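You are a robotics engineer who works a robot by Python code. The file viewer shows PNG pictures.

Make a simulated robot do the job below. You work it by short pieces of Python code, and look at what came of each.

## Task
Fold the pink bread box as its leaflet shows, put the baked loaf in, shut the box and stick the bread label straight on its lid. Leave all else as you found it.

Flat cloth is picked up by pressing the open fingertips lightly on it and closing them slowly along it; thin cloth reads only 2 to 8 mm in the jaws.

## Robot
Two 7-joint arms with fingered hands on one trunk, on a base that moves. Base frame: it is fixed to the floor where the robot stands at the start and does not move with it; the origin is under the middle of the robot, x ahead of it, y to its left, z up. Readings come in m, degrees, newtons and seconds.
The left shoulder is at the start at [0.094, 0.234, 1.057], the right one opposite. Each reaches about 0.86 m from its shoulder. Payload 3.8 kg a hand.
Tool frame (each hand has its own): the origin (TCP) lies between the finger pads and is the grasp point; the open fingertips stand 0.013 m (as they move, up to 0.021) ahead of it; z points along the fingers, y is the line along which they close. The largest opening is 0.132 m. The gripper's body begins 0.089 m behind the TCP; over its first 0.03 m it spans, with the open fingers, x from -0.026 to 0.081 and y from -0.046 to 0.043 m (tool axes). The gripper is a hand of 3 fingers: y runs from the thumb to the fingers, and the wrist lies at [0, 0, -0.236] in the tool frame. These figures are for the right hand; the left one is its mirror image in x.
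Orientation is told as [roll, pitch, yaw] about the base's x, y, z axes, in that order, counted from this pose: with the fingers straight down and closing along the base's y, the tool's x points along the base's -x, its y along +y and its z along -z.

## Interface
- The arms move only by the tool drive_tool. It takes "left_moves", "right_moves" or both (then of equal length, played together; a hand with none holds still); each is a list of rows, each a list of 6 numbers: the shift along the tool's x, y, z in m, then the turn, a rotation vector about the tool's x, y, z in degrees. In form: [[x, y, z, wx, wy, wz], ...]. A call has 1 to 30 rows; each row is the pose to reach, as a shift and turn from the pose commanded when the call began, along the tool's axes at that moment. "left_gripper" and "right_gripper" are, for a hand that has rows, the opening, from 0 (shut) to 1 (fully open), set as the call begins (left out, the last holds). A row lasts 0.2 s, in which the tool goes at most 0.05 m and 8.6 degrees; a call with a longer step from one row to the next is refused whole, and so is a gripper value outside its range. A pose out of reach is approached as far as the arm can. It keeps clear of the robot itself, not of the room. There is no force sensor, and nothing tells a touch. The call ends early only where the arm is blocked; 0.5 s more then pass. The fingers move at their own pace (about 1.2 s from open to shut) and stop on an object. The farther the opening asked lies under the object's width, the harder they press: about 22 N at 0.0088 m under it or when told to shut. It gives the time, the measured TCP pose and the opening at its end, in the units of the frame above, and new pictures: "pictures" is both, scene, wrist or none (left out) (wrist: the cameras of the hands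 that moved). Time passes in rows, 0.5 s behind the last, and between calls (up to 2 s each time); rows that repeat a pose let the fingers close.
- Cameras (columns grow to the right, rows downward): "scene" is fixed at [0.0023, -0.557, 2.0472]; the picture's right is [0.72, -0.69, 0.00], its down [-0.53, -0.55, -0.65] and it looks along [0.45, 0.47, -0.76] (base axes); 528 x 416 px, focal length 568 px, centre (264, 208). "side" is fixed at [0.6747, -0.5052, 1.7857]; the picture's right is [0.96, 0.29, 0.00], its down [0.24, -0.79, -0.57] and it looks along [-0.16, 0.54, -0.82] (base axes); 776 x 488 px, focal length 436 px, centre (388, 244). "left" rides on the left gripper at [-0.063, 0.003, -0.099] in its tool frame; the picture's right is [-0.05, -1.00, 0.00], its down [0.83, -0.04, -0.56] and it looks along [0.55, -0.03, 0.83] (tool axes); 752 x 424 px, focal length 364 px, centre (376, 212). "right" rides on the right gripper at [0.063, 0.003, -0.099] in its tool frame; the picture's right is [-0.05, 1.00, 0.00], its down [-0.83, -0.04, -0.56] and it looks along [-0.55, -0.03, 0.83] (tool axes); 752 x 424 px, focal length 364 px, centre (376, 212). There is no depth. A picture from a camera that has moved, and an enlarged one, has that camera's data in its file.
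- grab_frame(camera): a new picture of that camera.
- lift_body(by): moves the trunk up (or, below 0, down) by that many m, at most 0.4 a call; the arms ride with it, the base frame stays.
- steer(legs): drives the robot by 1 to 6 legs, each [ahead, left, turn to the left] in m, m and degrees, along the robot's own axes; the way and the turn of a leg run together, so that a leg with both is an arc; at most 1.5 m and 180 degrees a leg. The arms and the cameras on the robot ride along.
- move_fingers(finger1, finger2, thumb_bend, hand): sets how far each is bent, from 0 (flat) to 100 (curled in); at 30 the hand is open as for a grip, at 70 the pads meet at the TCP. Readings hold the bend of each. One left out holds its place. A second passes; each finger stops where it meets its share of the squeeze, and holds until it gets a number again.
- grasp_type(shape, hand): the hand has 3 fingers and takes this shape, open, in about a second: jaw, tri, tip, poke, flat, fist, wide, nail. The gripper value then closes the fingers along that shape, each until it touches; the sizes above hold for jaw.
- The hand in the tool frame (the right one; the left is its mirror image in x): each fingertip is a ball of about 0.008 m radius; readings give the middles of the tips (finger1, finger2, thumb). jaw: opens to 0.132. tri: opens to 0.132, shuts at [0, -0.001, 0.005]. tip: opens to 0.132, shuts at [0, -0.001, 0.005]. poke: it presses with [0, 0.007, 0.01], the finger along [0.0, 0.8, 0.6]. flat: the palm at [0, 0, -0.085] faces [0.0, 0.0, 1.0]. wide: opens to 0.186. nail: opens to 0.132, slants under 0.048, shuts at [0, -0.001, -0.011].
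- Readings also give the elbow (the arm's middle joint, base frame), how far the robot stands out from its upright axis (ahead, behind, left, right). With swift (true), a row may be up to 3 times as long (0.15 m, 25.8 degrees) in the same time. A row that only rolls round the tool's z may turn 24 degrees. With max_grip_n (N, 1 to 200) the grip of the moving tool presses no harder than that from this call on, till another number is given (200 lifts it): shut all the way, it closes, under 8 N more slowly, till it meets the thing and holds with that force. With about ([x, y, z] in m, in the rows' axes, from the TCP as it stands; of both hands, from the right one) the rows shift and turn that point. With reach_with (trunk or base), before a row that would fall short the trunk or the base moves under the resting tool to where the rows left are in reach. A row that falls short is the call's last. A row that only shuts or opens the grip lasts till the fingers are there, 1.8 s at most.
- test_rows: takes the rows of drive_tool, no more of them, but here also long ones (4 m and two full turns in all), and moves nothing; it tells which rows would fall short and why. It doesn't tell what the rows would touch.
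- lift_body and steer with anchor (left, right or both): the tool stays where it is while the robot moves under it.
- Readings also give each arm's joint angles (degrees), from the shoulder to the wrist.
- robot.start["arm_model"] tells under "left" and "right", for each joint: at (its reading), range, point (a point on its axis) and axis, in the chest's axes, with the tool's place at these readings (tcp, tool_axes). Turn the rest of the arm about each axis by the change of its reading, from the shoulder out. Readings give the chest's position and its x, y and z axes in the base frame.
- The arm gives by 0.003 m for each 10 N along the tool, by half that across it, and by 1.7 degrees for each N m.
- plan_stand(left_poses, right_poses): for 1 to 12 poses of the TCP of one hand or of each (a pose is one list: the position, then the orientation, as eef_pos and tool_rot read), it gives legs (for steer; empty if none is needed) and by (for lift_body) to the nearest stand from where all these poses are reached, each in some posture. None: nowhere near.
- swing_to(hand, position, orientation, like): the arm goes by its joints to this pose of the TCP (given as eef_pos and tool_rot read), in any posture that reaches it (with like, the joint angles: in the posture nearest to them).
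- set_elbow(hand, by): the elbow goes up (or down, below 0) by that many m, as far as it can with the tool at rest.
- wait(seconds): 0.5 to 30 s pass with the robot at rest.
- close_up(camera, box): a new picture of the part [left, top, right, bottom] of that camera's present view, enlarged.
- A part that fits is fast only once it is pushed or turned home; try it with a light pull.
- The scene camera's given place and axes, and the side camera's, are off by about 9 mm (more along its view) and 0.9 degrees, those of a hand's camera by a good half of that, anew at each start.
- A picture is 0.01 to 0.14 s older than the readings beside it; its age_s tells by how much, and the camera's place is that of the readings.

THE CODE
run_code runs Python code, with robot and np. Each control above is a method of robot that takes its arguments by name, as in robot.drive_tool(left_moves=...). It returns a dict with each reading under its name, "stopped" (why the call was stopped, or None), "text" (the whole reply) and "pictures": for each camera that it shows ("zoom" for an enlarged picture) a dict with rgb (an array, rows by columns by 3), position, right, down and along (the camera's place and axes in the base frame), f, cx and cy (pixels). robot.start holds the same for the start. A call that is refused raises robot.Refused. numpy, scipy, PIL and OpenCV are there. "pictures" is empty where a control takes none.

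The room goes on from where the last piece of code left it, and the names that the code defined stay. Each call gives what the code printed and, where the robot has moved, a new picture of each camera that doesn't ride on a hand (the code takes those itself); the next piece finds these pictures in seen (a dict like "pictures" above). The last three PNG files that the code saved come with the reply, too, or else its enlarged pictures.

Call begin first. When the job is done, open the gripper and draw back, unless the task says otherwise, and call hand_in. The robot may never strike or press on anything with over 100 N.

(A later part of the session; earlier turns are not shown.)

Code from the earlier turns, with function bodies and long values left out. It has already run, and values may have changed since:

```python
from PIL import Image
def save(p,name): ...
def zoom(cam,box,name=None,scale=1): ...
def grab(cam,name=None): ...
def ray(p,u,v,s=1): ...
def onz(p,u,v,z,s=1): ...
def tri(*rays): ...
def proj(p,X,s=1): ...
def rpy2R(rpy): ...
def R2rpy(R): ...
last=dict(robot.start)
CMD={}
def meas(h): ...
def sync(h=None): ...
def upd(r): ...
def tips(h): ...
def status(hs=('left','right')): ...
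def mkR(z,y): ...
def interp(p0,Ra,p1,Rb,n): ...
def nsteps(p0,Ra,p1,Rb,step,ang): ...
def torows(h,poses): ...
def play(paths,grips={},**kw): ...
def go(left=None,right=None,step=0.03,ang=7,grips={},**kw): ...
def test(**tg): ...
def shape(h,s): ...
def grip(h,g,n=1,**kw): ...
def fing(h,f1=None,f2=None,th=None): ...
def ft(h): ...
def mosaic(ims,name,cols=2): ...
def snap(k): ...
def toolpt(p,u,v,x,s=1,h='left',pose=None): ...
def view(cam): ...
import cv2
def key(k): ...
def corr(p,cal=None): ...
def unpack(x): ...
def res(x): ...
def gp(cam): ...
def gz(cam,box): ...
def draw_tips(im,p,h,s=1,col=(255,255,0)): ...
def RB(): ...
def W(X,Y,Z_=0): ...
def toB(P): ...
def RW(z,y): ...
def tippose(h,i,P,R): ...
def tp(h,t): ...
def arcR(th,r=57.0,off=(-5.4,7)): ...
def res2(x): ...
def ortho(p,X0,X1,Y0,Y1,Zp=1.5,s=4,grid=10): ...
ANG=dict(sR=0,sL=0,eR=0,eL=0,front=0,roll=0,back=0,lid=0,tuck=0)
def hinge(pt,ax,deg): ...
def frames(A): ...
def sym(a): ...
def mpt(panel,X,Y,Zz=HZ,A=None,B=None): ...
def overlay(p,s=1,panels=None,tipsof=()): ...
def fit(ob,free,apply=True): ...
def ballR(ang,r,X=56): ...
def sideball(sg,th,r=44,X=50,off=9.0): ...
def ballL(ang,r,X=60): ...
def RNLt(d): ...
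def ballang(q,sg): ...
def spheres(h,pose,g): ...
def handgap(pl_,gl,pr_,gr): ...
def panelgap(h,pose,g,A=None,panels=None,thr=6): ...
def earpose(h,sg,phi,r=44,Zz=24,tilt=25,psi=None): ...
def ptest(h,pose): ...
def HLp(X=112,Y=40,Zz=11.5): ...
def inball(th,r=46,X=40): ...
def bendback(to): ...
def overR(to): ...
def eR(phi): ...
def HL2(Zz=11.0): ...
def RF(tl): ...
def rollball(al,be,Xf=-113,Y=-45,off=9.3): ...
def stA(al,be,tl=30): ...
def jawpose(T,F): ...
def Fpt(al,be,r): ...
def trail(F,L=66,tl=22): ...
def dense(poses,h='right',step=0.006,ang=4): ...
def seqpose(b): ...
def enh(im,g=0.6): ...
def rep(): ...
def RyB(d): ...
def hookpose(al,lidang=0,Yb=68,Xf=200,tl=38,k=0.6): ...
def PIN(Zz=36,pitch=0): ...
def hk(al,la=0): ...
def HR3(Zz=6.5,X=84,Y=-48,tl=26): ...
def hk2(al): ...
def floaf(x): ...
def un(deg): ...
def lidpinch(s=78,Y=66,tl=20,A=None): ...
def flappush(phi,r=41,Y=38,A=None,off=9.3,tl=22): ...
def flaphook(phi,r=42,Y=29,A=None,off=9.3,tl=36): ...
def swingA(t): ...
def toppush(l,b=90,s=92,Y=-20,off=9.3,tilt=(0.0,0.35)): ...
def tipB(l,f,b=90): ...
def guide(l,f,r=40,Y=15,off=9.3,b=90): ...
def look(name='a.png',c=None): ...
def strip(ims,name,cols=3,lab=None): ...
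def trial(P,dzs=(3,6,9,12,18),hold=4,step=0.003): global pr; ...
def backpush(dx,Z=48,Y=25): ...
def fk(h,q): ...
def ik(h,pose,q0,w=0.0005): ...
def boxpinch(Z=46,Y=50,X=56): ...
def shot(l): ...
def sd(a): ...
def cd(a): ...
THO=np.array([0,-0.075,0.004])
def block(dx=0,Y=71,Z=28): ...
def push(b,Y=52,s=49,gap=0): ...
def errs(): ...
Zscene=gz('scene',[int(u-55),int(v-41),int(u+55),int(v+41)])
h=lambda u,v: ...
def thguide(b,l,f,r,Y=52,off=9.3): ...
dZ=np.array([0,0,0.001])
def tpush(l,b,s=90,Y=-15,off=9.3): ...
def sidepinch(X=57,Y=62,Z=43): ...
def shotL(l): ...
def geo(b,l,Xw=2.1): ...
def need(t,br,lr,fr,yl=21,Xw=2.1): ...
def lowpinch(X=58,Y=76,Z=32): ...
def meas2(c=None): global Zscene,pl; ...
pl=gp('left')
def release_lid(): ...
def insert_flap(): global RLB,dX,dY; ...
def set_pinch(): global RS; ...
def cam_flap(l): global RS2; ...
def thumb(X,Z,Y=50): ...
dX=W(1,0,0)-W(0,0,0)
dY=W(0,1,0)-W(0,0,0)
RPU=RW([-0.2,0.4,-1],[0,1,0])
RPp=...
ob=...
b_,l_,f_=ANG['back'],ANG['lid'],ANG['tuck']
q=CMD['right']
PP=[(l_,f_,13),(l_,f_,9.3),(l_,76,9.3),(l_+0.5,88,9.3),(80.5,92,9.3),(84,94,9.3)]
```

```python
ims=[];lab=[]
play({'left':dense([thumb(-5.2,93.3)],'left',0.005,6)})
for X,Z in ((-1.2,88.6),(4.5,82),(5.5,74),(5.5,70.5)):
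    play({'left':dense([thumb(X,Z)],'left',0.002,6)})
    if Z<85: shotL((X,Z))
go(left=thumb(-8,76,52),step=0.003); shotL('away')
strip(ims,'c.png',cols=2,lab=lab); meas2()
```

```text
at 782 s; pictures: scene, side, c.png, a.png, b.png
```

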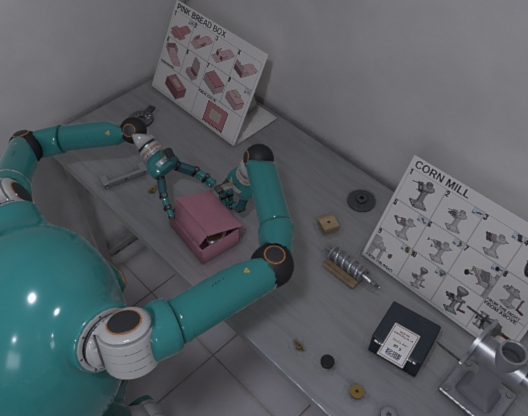

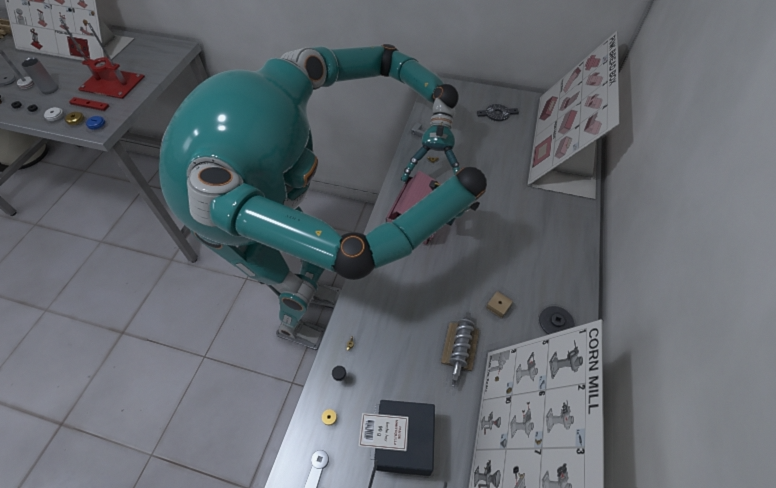

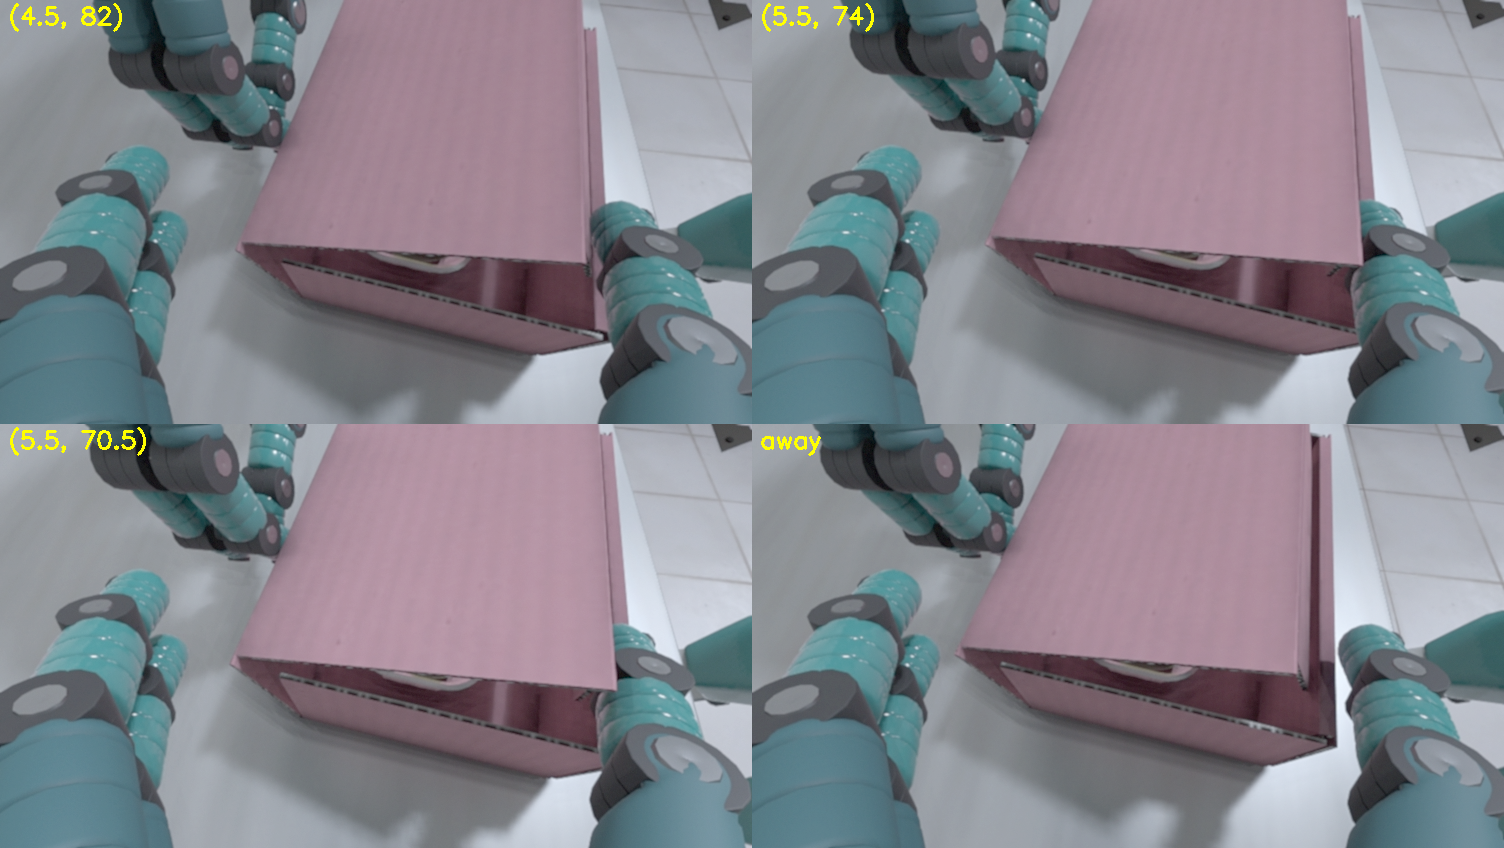

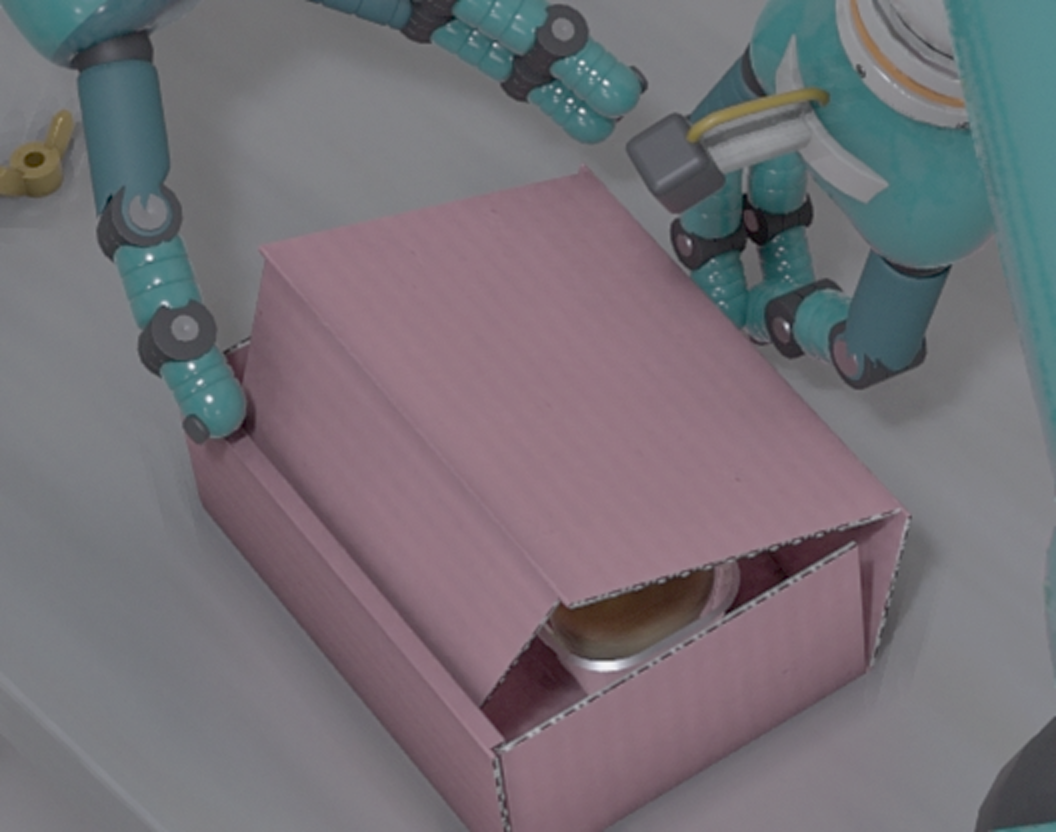

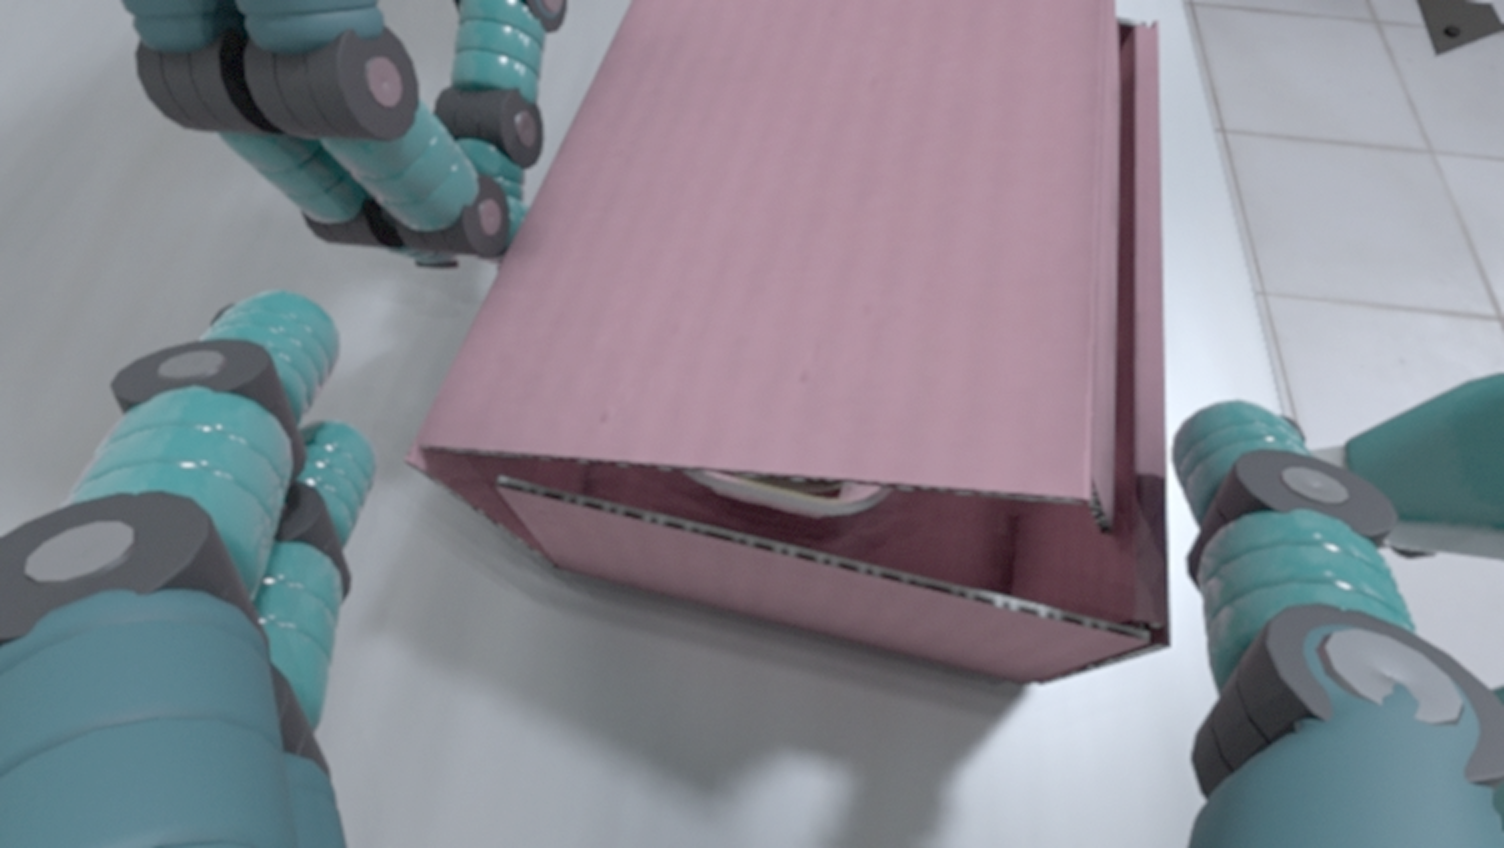

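```python
ob=[(Zscene,('lid',286,77.5),h(259,247)),(Zscene,('lid',286,-77.5),h(567,605)),(Zscene,('lid',174,-77.5),h(899,512)),(Zscene,('back',174,81),h(585,168)),
(Zscene,('front',-62.5,-82),h(493,750)),(Zscene,('back',114.5,-81),h(872,665)),
(pl,('back',174,81),h(407,461)),(pl,('front',-62.5,82),h(1168,644)),(pl,('tuck',337,61.3),h(1108,528)),(pl,('lid',286,77.5),h(1091,502))]
fit(ob,['x','y','yaw','back','lid','tuck'])
RS=RW([0,-sd(55),-cd(55)],[1,0,0])
for Y in (62,70,76): print(Y,handgap(sidepinch(61,Y,40),1,CMD['right'],0),panelgap('left',sidepinch(60,Y,40),1.0,thr=3))
```

```text
{'x': 466.6, 'y': 248.6, 'yaw': -6.7, 'back': 75.2, 'lid': 84.3, 'tuck': 84.1} res mm [ 0.4 -0.3  0.  -0.   0.5 -0.9 -0.2 -1.3  0.8  1.6 -0.4  1.2  0.6 -0.2 -0.7  0.4 -0.1  1.1  0.7 -0.1]
62 (8.6, 'f10', 'f10') {'front': (-6.3, 'th1'), 'strip': (-2.6, 'th1'), 'roll': (-0.5, 'th1'), 'back': (-6.0, 'f11'), 'lid': (-6.0, 'f11'), 'sL': (-3.6, 'th1'), 'eL': (-3.6, 'th1')}
70 (15.3, 'f10', 'f11') {'front': (-2.2, 'th1'), 'strip': (2.7, 'th1'), 'back': (-6.0, 'f11'), 'lid': (-6.0, 'f11'), 'sL': (0.5, 'th1'), 'eL': (0.5, 'th1')}
76 (20.3, 'f10', 'f11') {'front': (-0.4, 'th0'), 'back': (-5.8, 'f11'), 'lid': (-5.3, 'f10'), 'sL': (1.7, 'th0'), 'eL': (1.7, 'th0')}
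at 782 s; pictures: none, as the robot has not moved
```

```python
ims=[];lab=[]
go(left=thumb(-22,78,75),step=0.006)
go(left=sidepinch(62,135,85),step=0.012)
shape('left','wide'); grip('left',0.86,3)
go(left=sidepinch(63,72,42),step=0.008)
grip('left',0.725,3); print(last['left_finger_gap'],last['left_fingertips']); shotL('hold')
RR=RW([0,0.35,-1],[0,1,0])
play({'right':dense([push(75,Y=21,gap=10),(push(75,Y=10,gap=12)[0]+[0,0,0.07],RPU),(W(85,-20,135),RR),tpush(84,76,off=16)],'right',0.012,6)})
play({'right':dense([tpush(84,76),tpush(92,77)],'right',0.003,6)}); shotL('t11')
play({'left':[sidepinch(60.5,72,42)]*5},grips={'left':0.69},max_grip_n=3); print(last['left_finger_gap'],last['left_fingertips']); shotL('0.69')
strip(ims,'a.png',cols=2,lab=lab); status()
```

```text
0.1268 [[-0.0121, 0.0706, 0.005], [0.012, 0.069, 0.0056], [0.0002, -0.0744, 0.0043]]
0.1275 [[-0.012, 0.0733, 0.0034], [0.0123, 0.0704, 0.0064], [0.0002, -0.0747, 0.0036]]
left [0.536  0.3131 0.8625] [0.5, -54.8, -97.5] err mm [ 1. -0.  0.] deg 0.6 gap 0.1275 [30.0, 32.0, 31.0] q [59.2, 62.9, -29.3, 102.5, -64.4, 68.3, -151.1]
right [0.5161 0.2237 0.909 ] [19.5, 0.1, -6.8] err mm [-1.2 -0.2  0.5] deg 0.3 gap 0.0 [73.0, 73.0, 72.0] q [107.7, 49.3, -66.2, 109.5, 92.8, -75.8, 0.8]
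at 798 s; pictures: scene, side, a.png
```

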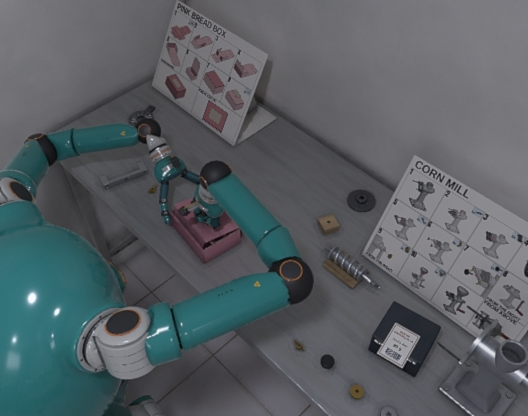

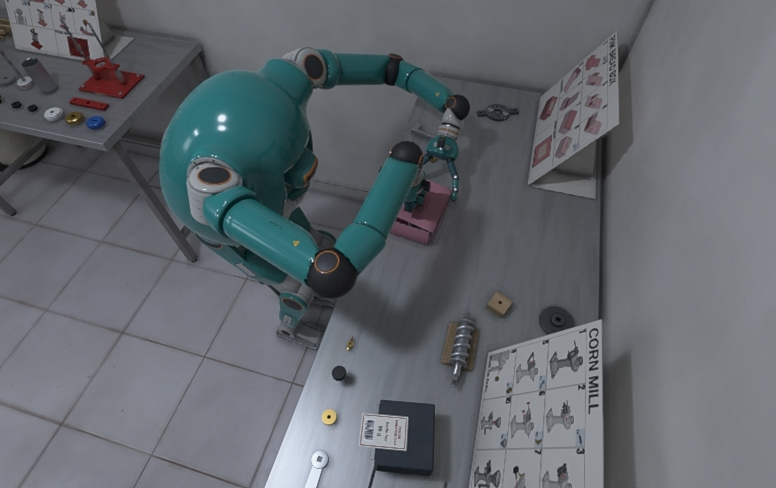

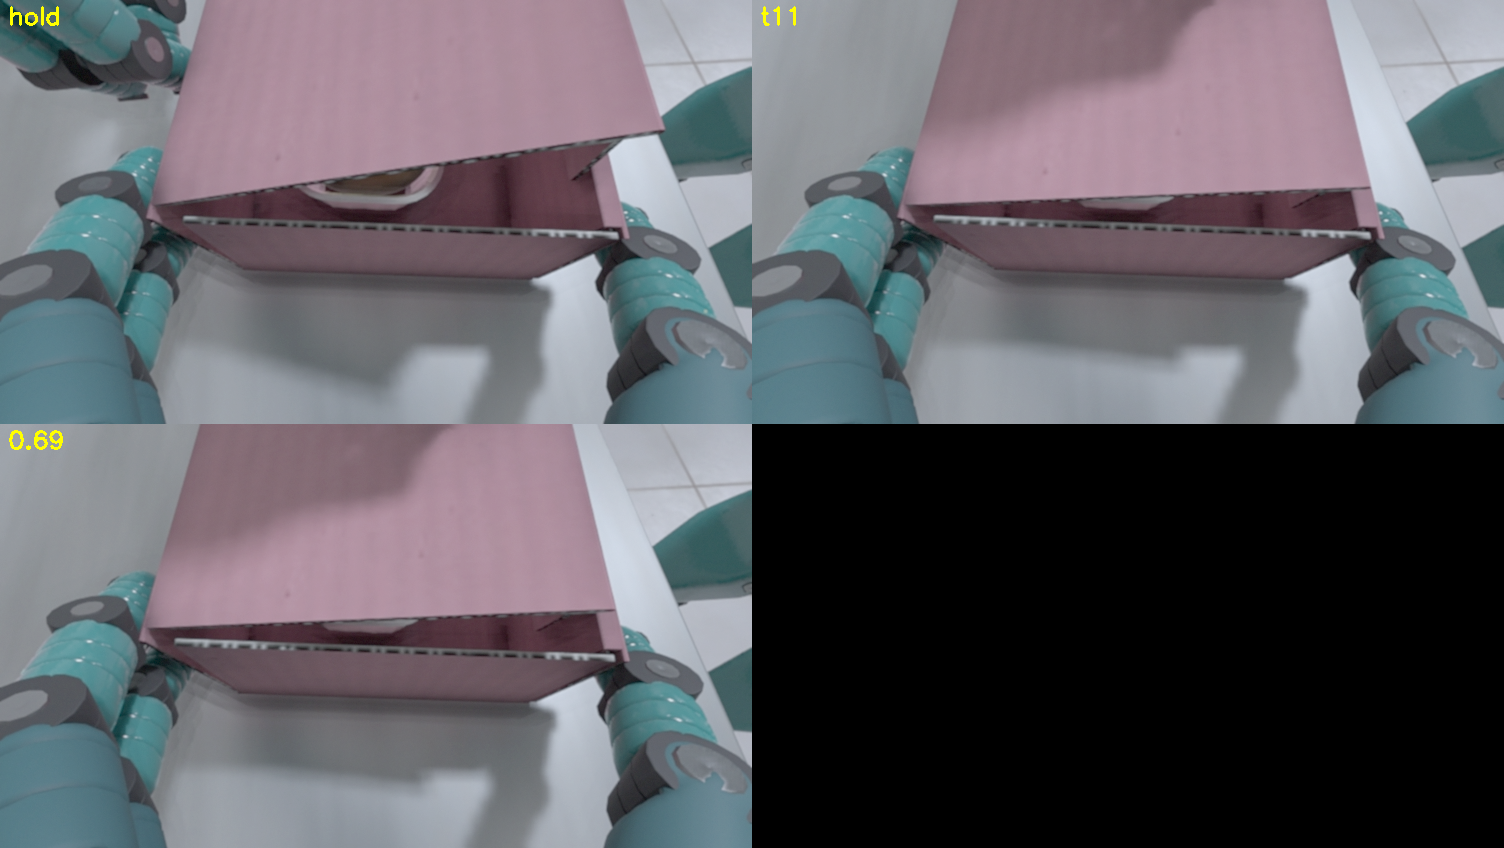

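```python
ims=[];lab=[]
play({'right':dense([tpush(92,83)],'right',0.002,6)}); shotL('t5')
play({'left':[sidepinch(59.5,72,42)]*5},grips={'left':0.662},max_grip_n=3); print(last['left_finger_gap'],last['left_fingertips']); shotL('0.662')
play({'right':dense([tpush(93.5,87)],'right',0.0015,6)}); print(errs()); shotL('home')
r=grip('left',0.86,3); shotL('open')
q=CMD['right']
for dz in (6,18):
    go(right=(q[0]+[0,0,dz/1000],None),step=0.002); shotL(dz)
strip(ims,'a.png',cols=2,lab=lab); pr=gp('right'); save(pr,'b.png')
```

```text
0.1263 [[-0.0119, 0.07, 0.0066], [0.0125, 0.0687, 0.0057], [-0.0006, -0.0716, 0.0043]]
([array([ 0.8, -0.1, -0.3]), array([-0.5, -1.6, -1.1])], [0.0, -0.0707, 0.0047], [0.0124, 0.0012, 0.0041])
at 807 s; pictures: scene, side, a.png, b.png
```

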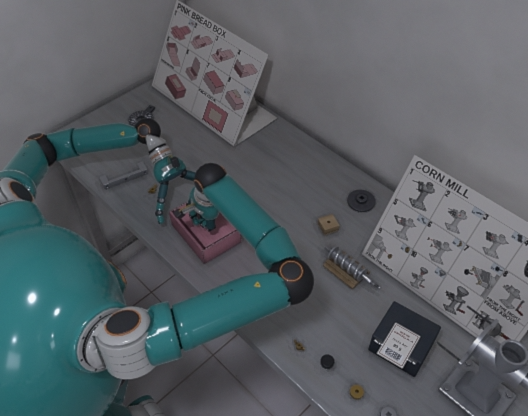

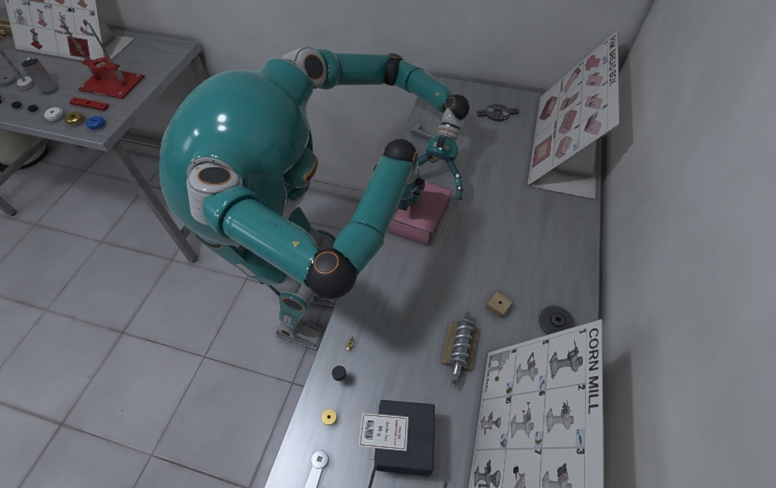

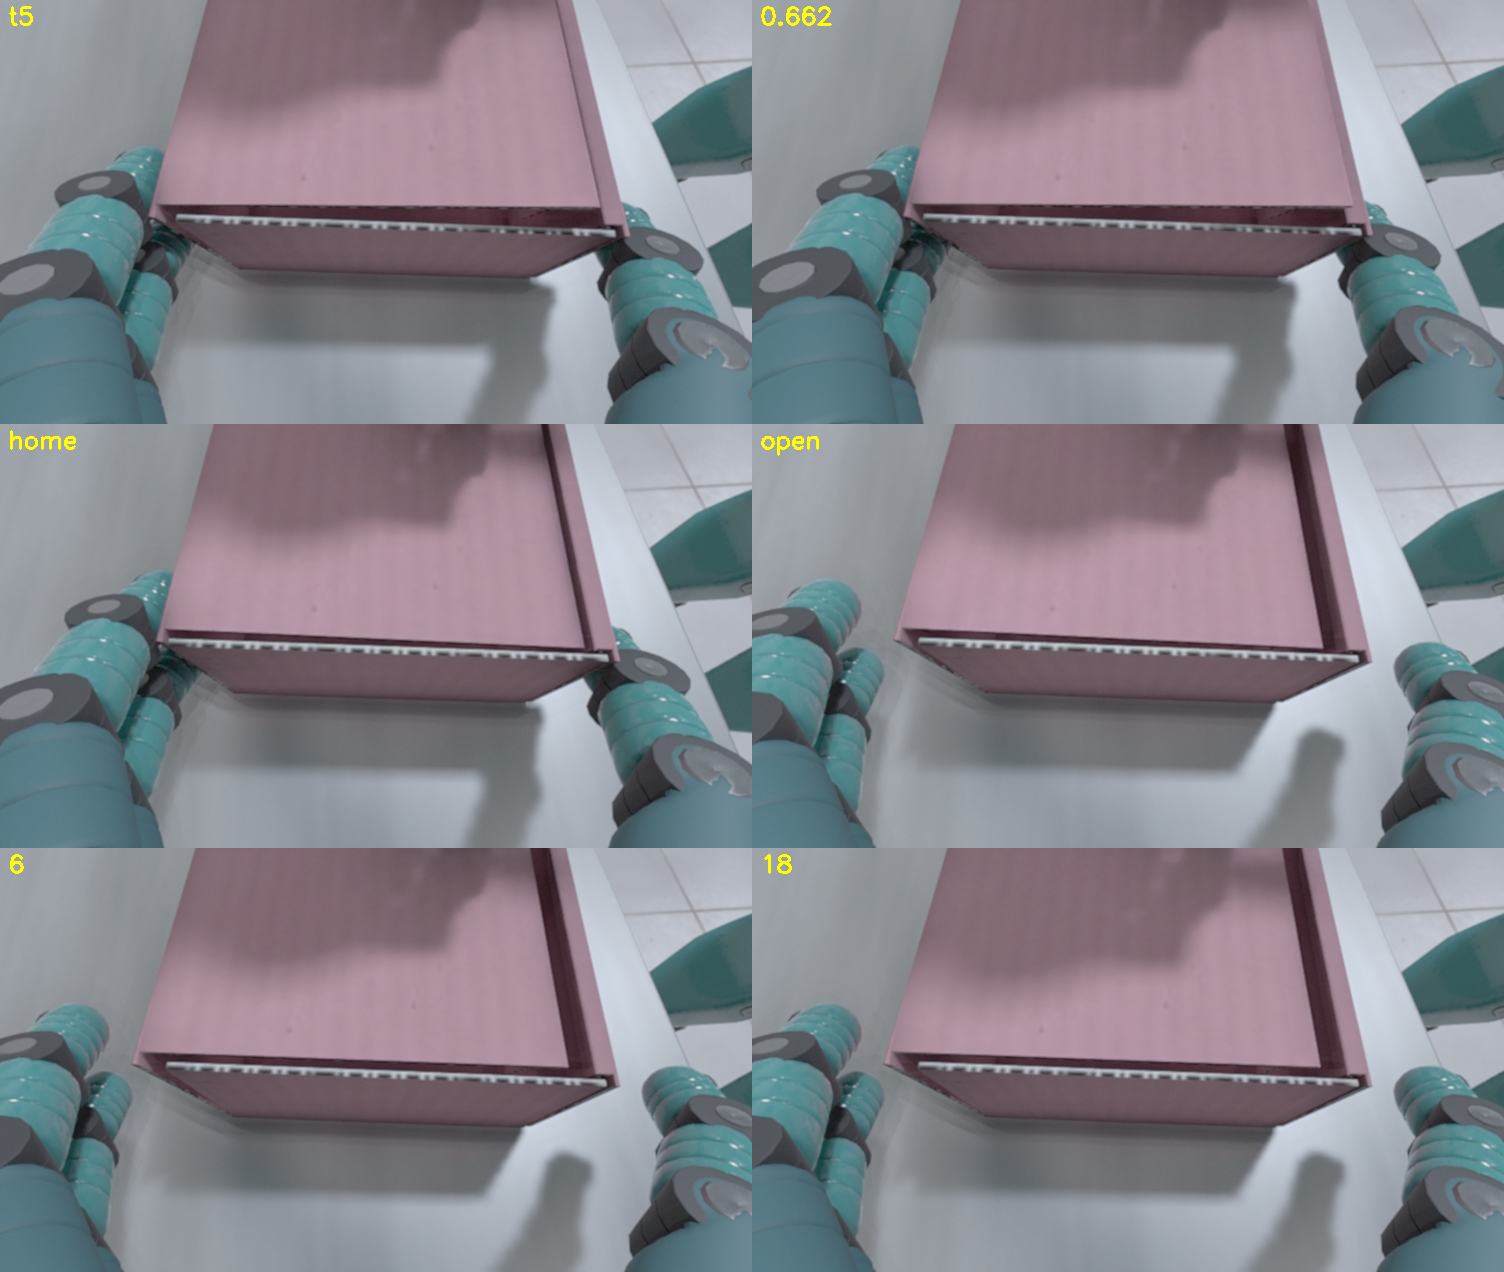

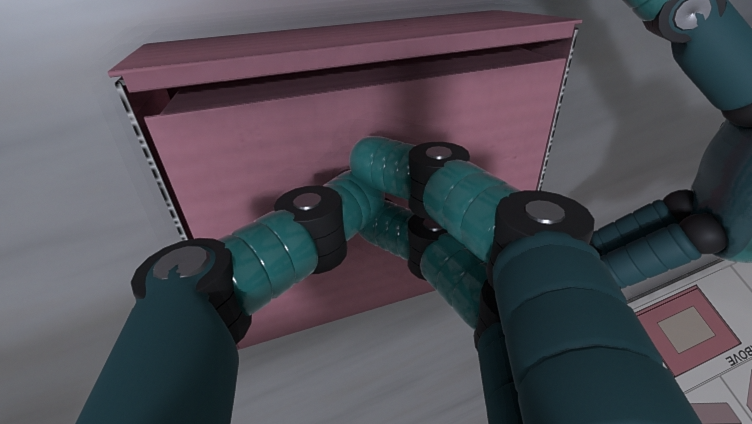

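```python
go(right=(CMD['right'][0]+[0.0,-0.04,0.07],None),step=0.012)
upd(robot.wait(seconds=10)); meas2(W(55,0,45)); pr=gp('right'); Image.fromarray(cv2.resize(enh(pr['rgb']),None,fx=2,fy=2,interpolation=cv2.INTER_CUBIC)).save('c.png')
```

```text
at 819 s; pictures: scene, side, a.png, b.png, c.png
```

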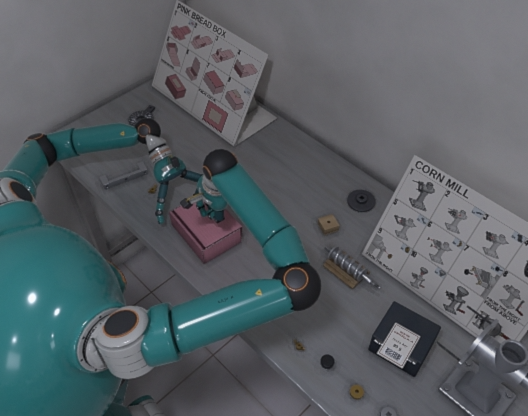

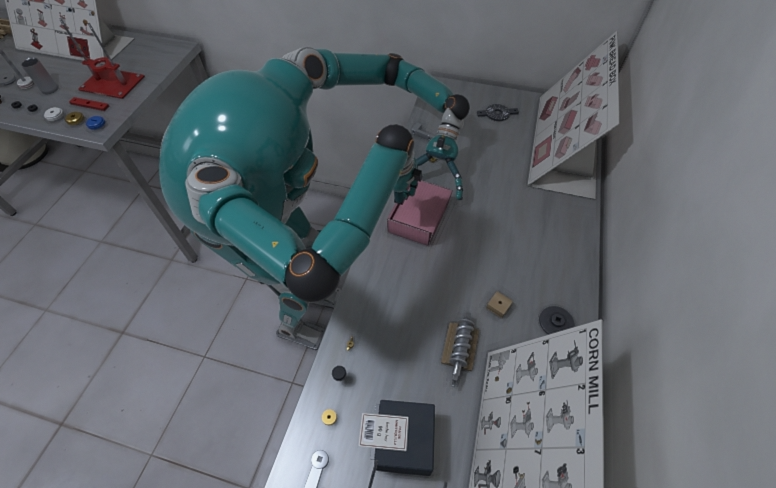

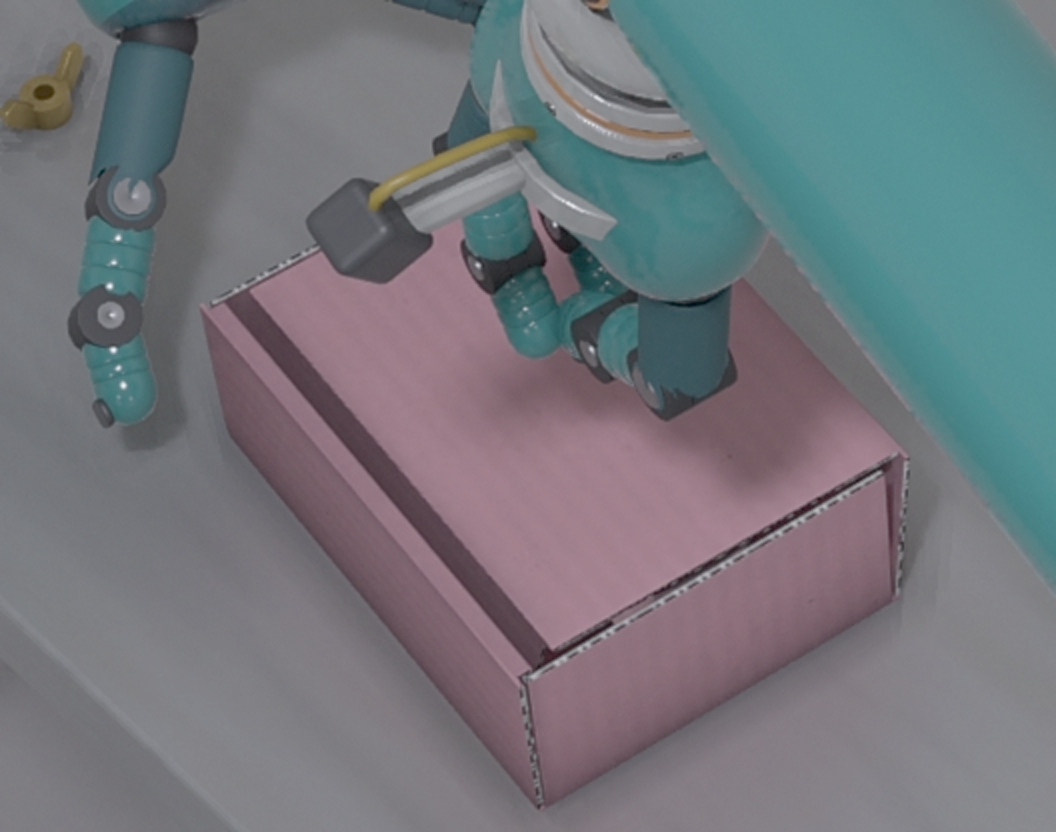

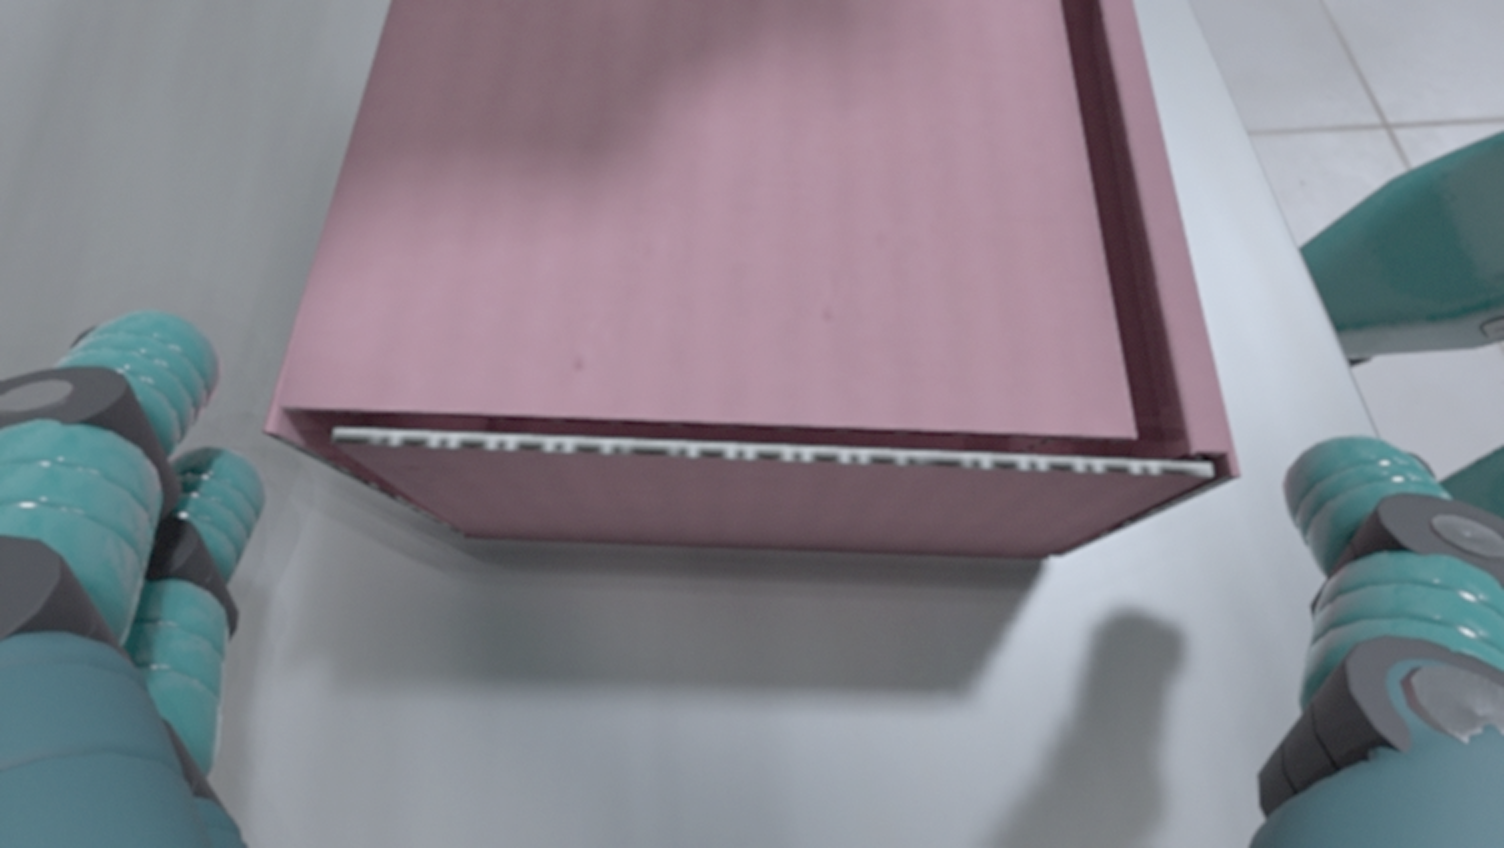

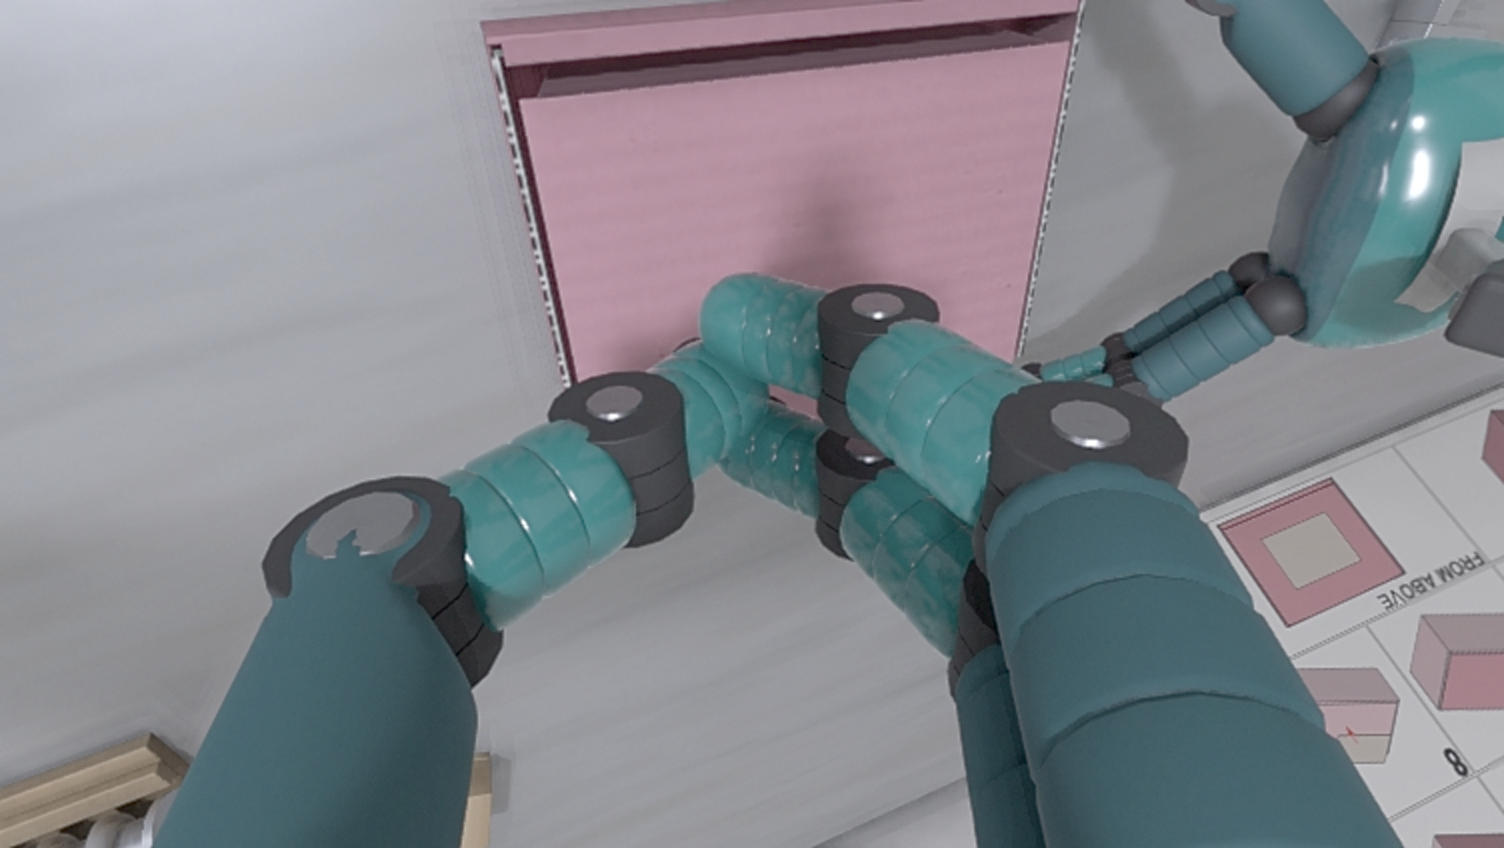

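```python
ob=[(Zscene,('lid',286,-77.5),h(553,650)),(Zscene,('lid',174,-77.5),h(899,455)),(Zscene,('back',174,-81),h(908,459)),(Zscene,('front',-62.5,82),h(201,307)),
(Zscene,('front',-4,-82),h(541,807)),(Zscene,('back',114.5,-81),h(898,595)),
(pl,('back',174,81),h(266,431)),(pl,('back',114.5,81),h(465,534)),(pl,('front',-62.5,82),h(1237,476)),(pl,('lid',286,77.5),h(1136,439)),(pl,('lid',174,77.5),h(283,408)),
(pr,('lid',286,-77.5),h(519,99)),(pr,('front',-62.5,-82),h(484,37))]
fit(ob,['x','y','yaw','back','lid'])
```

```text
{'x': 470.4, 'y': 246.5, 'yaw': -6.8, 'back': 83.9, 'lid': 96.7} res mm [ 0.2  0.6  0.1 -1.1 -0.4  0.1  1.4 -1.3 -0.1  1.3 -0.7  1.4  1.2 -0.9  1.9 -0.4  0.6 -0.2  0.2  0.   0.  -1.2  1.8  0.9  2.3  1.7]
at 819 s; pictures: none, as the robot has not moved
```

```python
ims=[];lab=[]; shotL('now')
go(left=sidepinch(57.5,70,44),step=0.002); shotL('moved')
grip('left',0.70,3); grip('left',0.60,3); print(last['left_finger_gap'],last['left_fingertips']); shotL('pinch')
for g in (0.665,0.70,0.80):
    grip('left',g,3); print(last['left_finger_gap']); shotL(g)
strip(ims,'a.png',cols=2,lab=lab)
```

```text
0.1302 [[-0.0121, 0.0722, 0.0065], [0.0125, 0.069, 0.0055], [0.0004, -0.0718, 0.0047]]
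0.1276
0.1299
0.1477
at 826 s; pictures: scene, side, a.png
```

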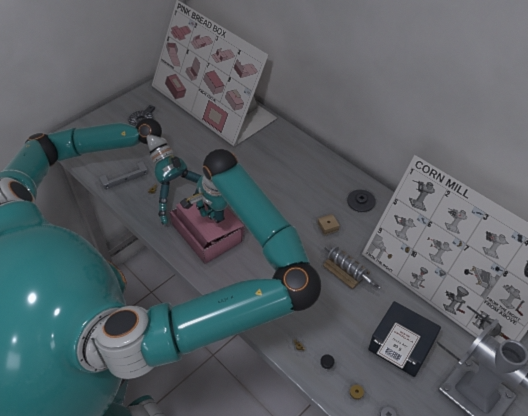

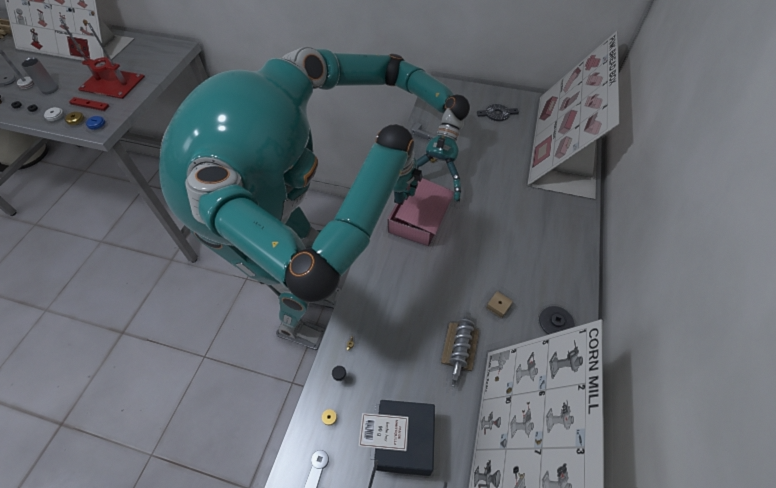

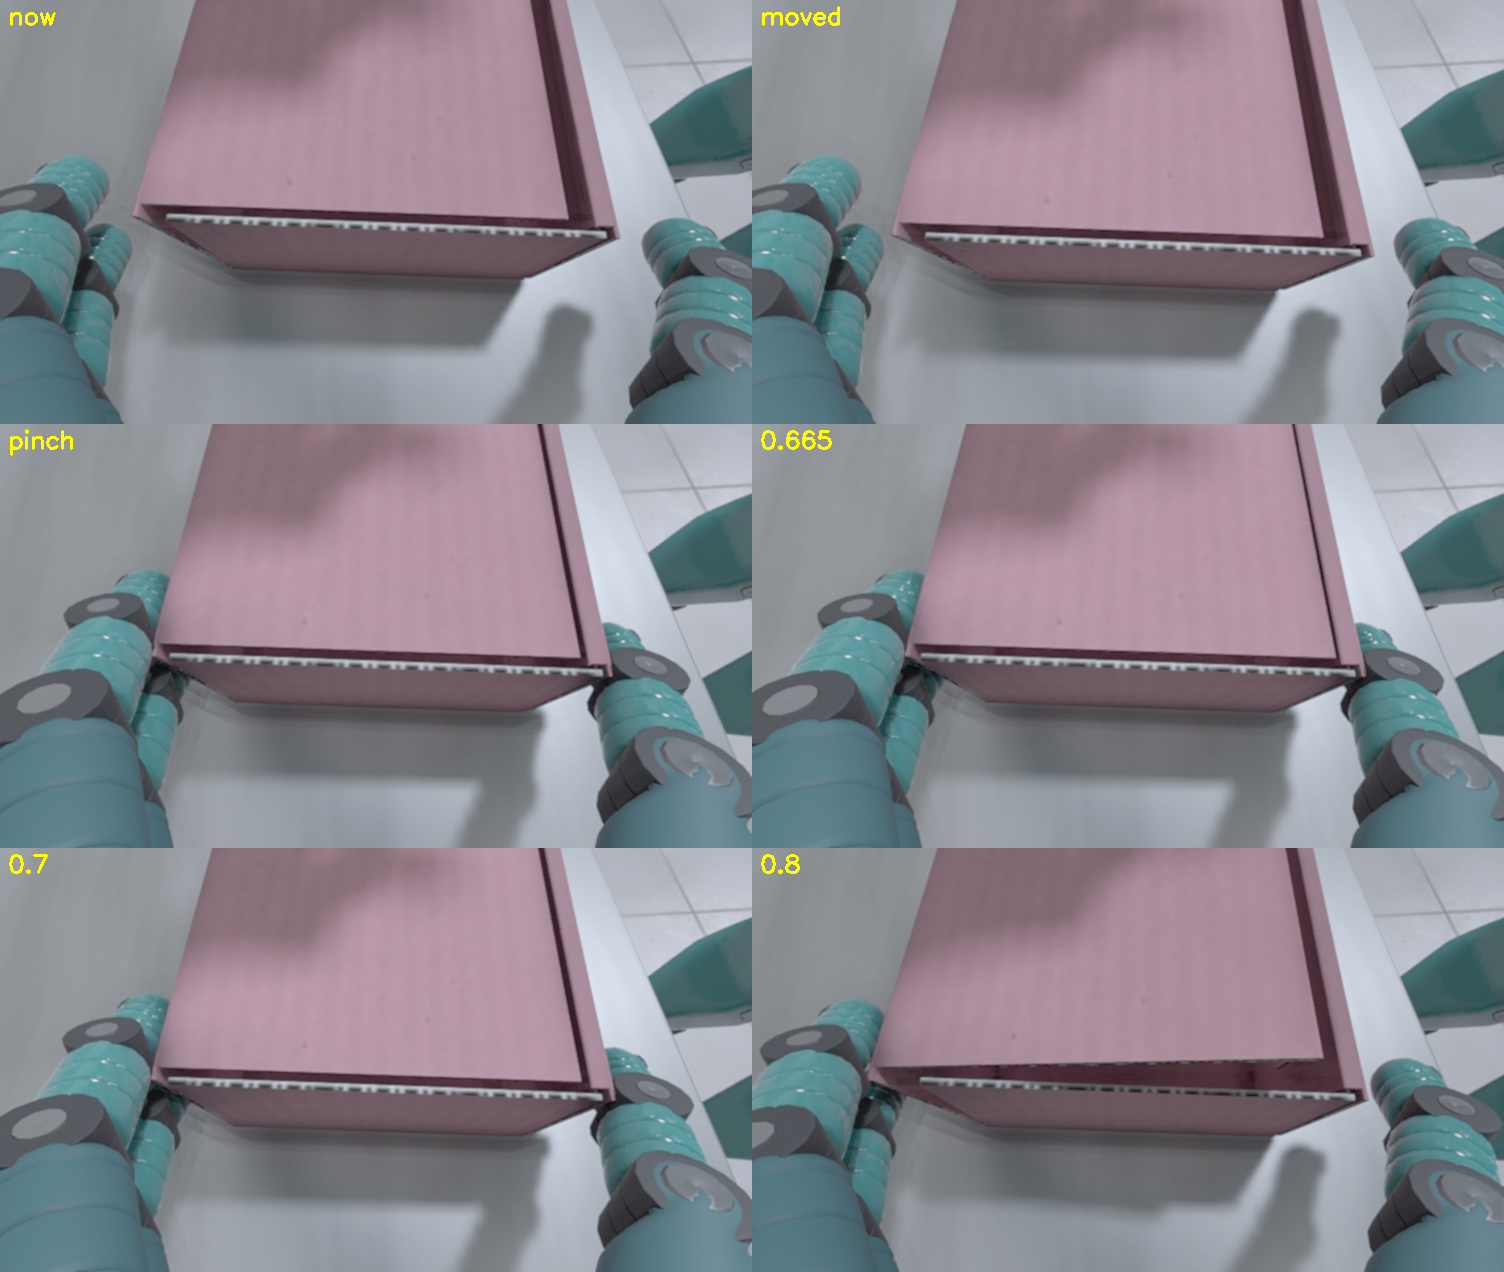

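```python
ims=[];lab=[]
RR=RW([0,0.35,-1],[0,1,0])
play({'right':dense([tpush(90,80,off=18)],'right',0.012,6)})
play({'right':dense([tpush(92,83)],'right',0.002,6)})
grip('left',0.70,3); grip('left',0.662,3); print(last['left_finger_gap']); shotL('pinch')
play({'right':dense([tpush(94,87)],'right',0.0015,6)}); print(errs()); shotL('home')
r=grip('left',0.86,3); shotL('open')
q=CMD['right']
for dz in (2,4,15):
    go(right=(q[0]+[0,0,dz/1000],None),step=0.001 if dz<5 else 0.002); shotL(dz)
strip(ims,'a.png',cols=2,lab=lab)
```

```text
0.1297
([array([-1.1,  1.2,  1. ]), array([-1.1,  0.4,  0.4])], [0.0001, -0.0717, 0.0056], [0.0124, 0.0012, 0.0041])
at 840 s; pictures: scene, side, a.png
```

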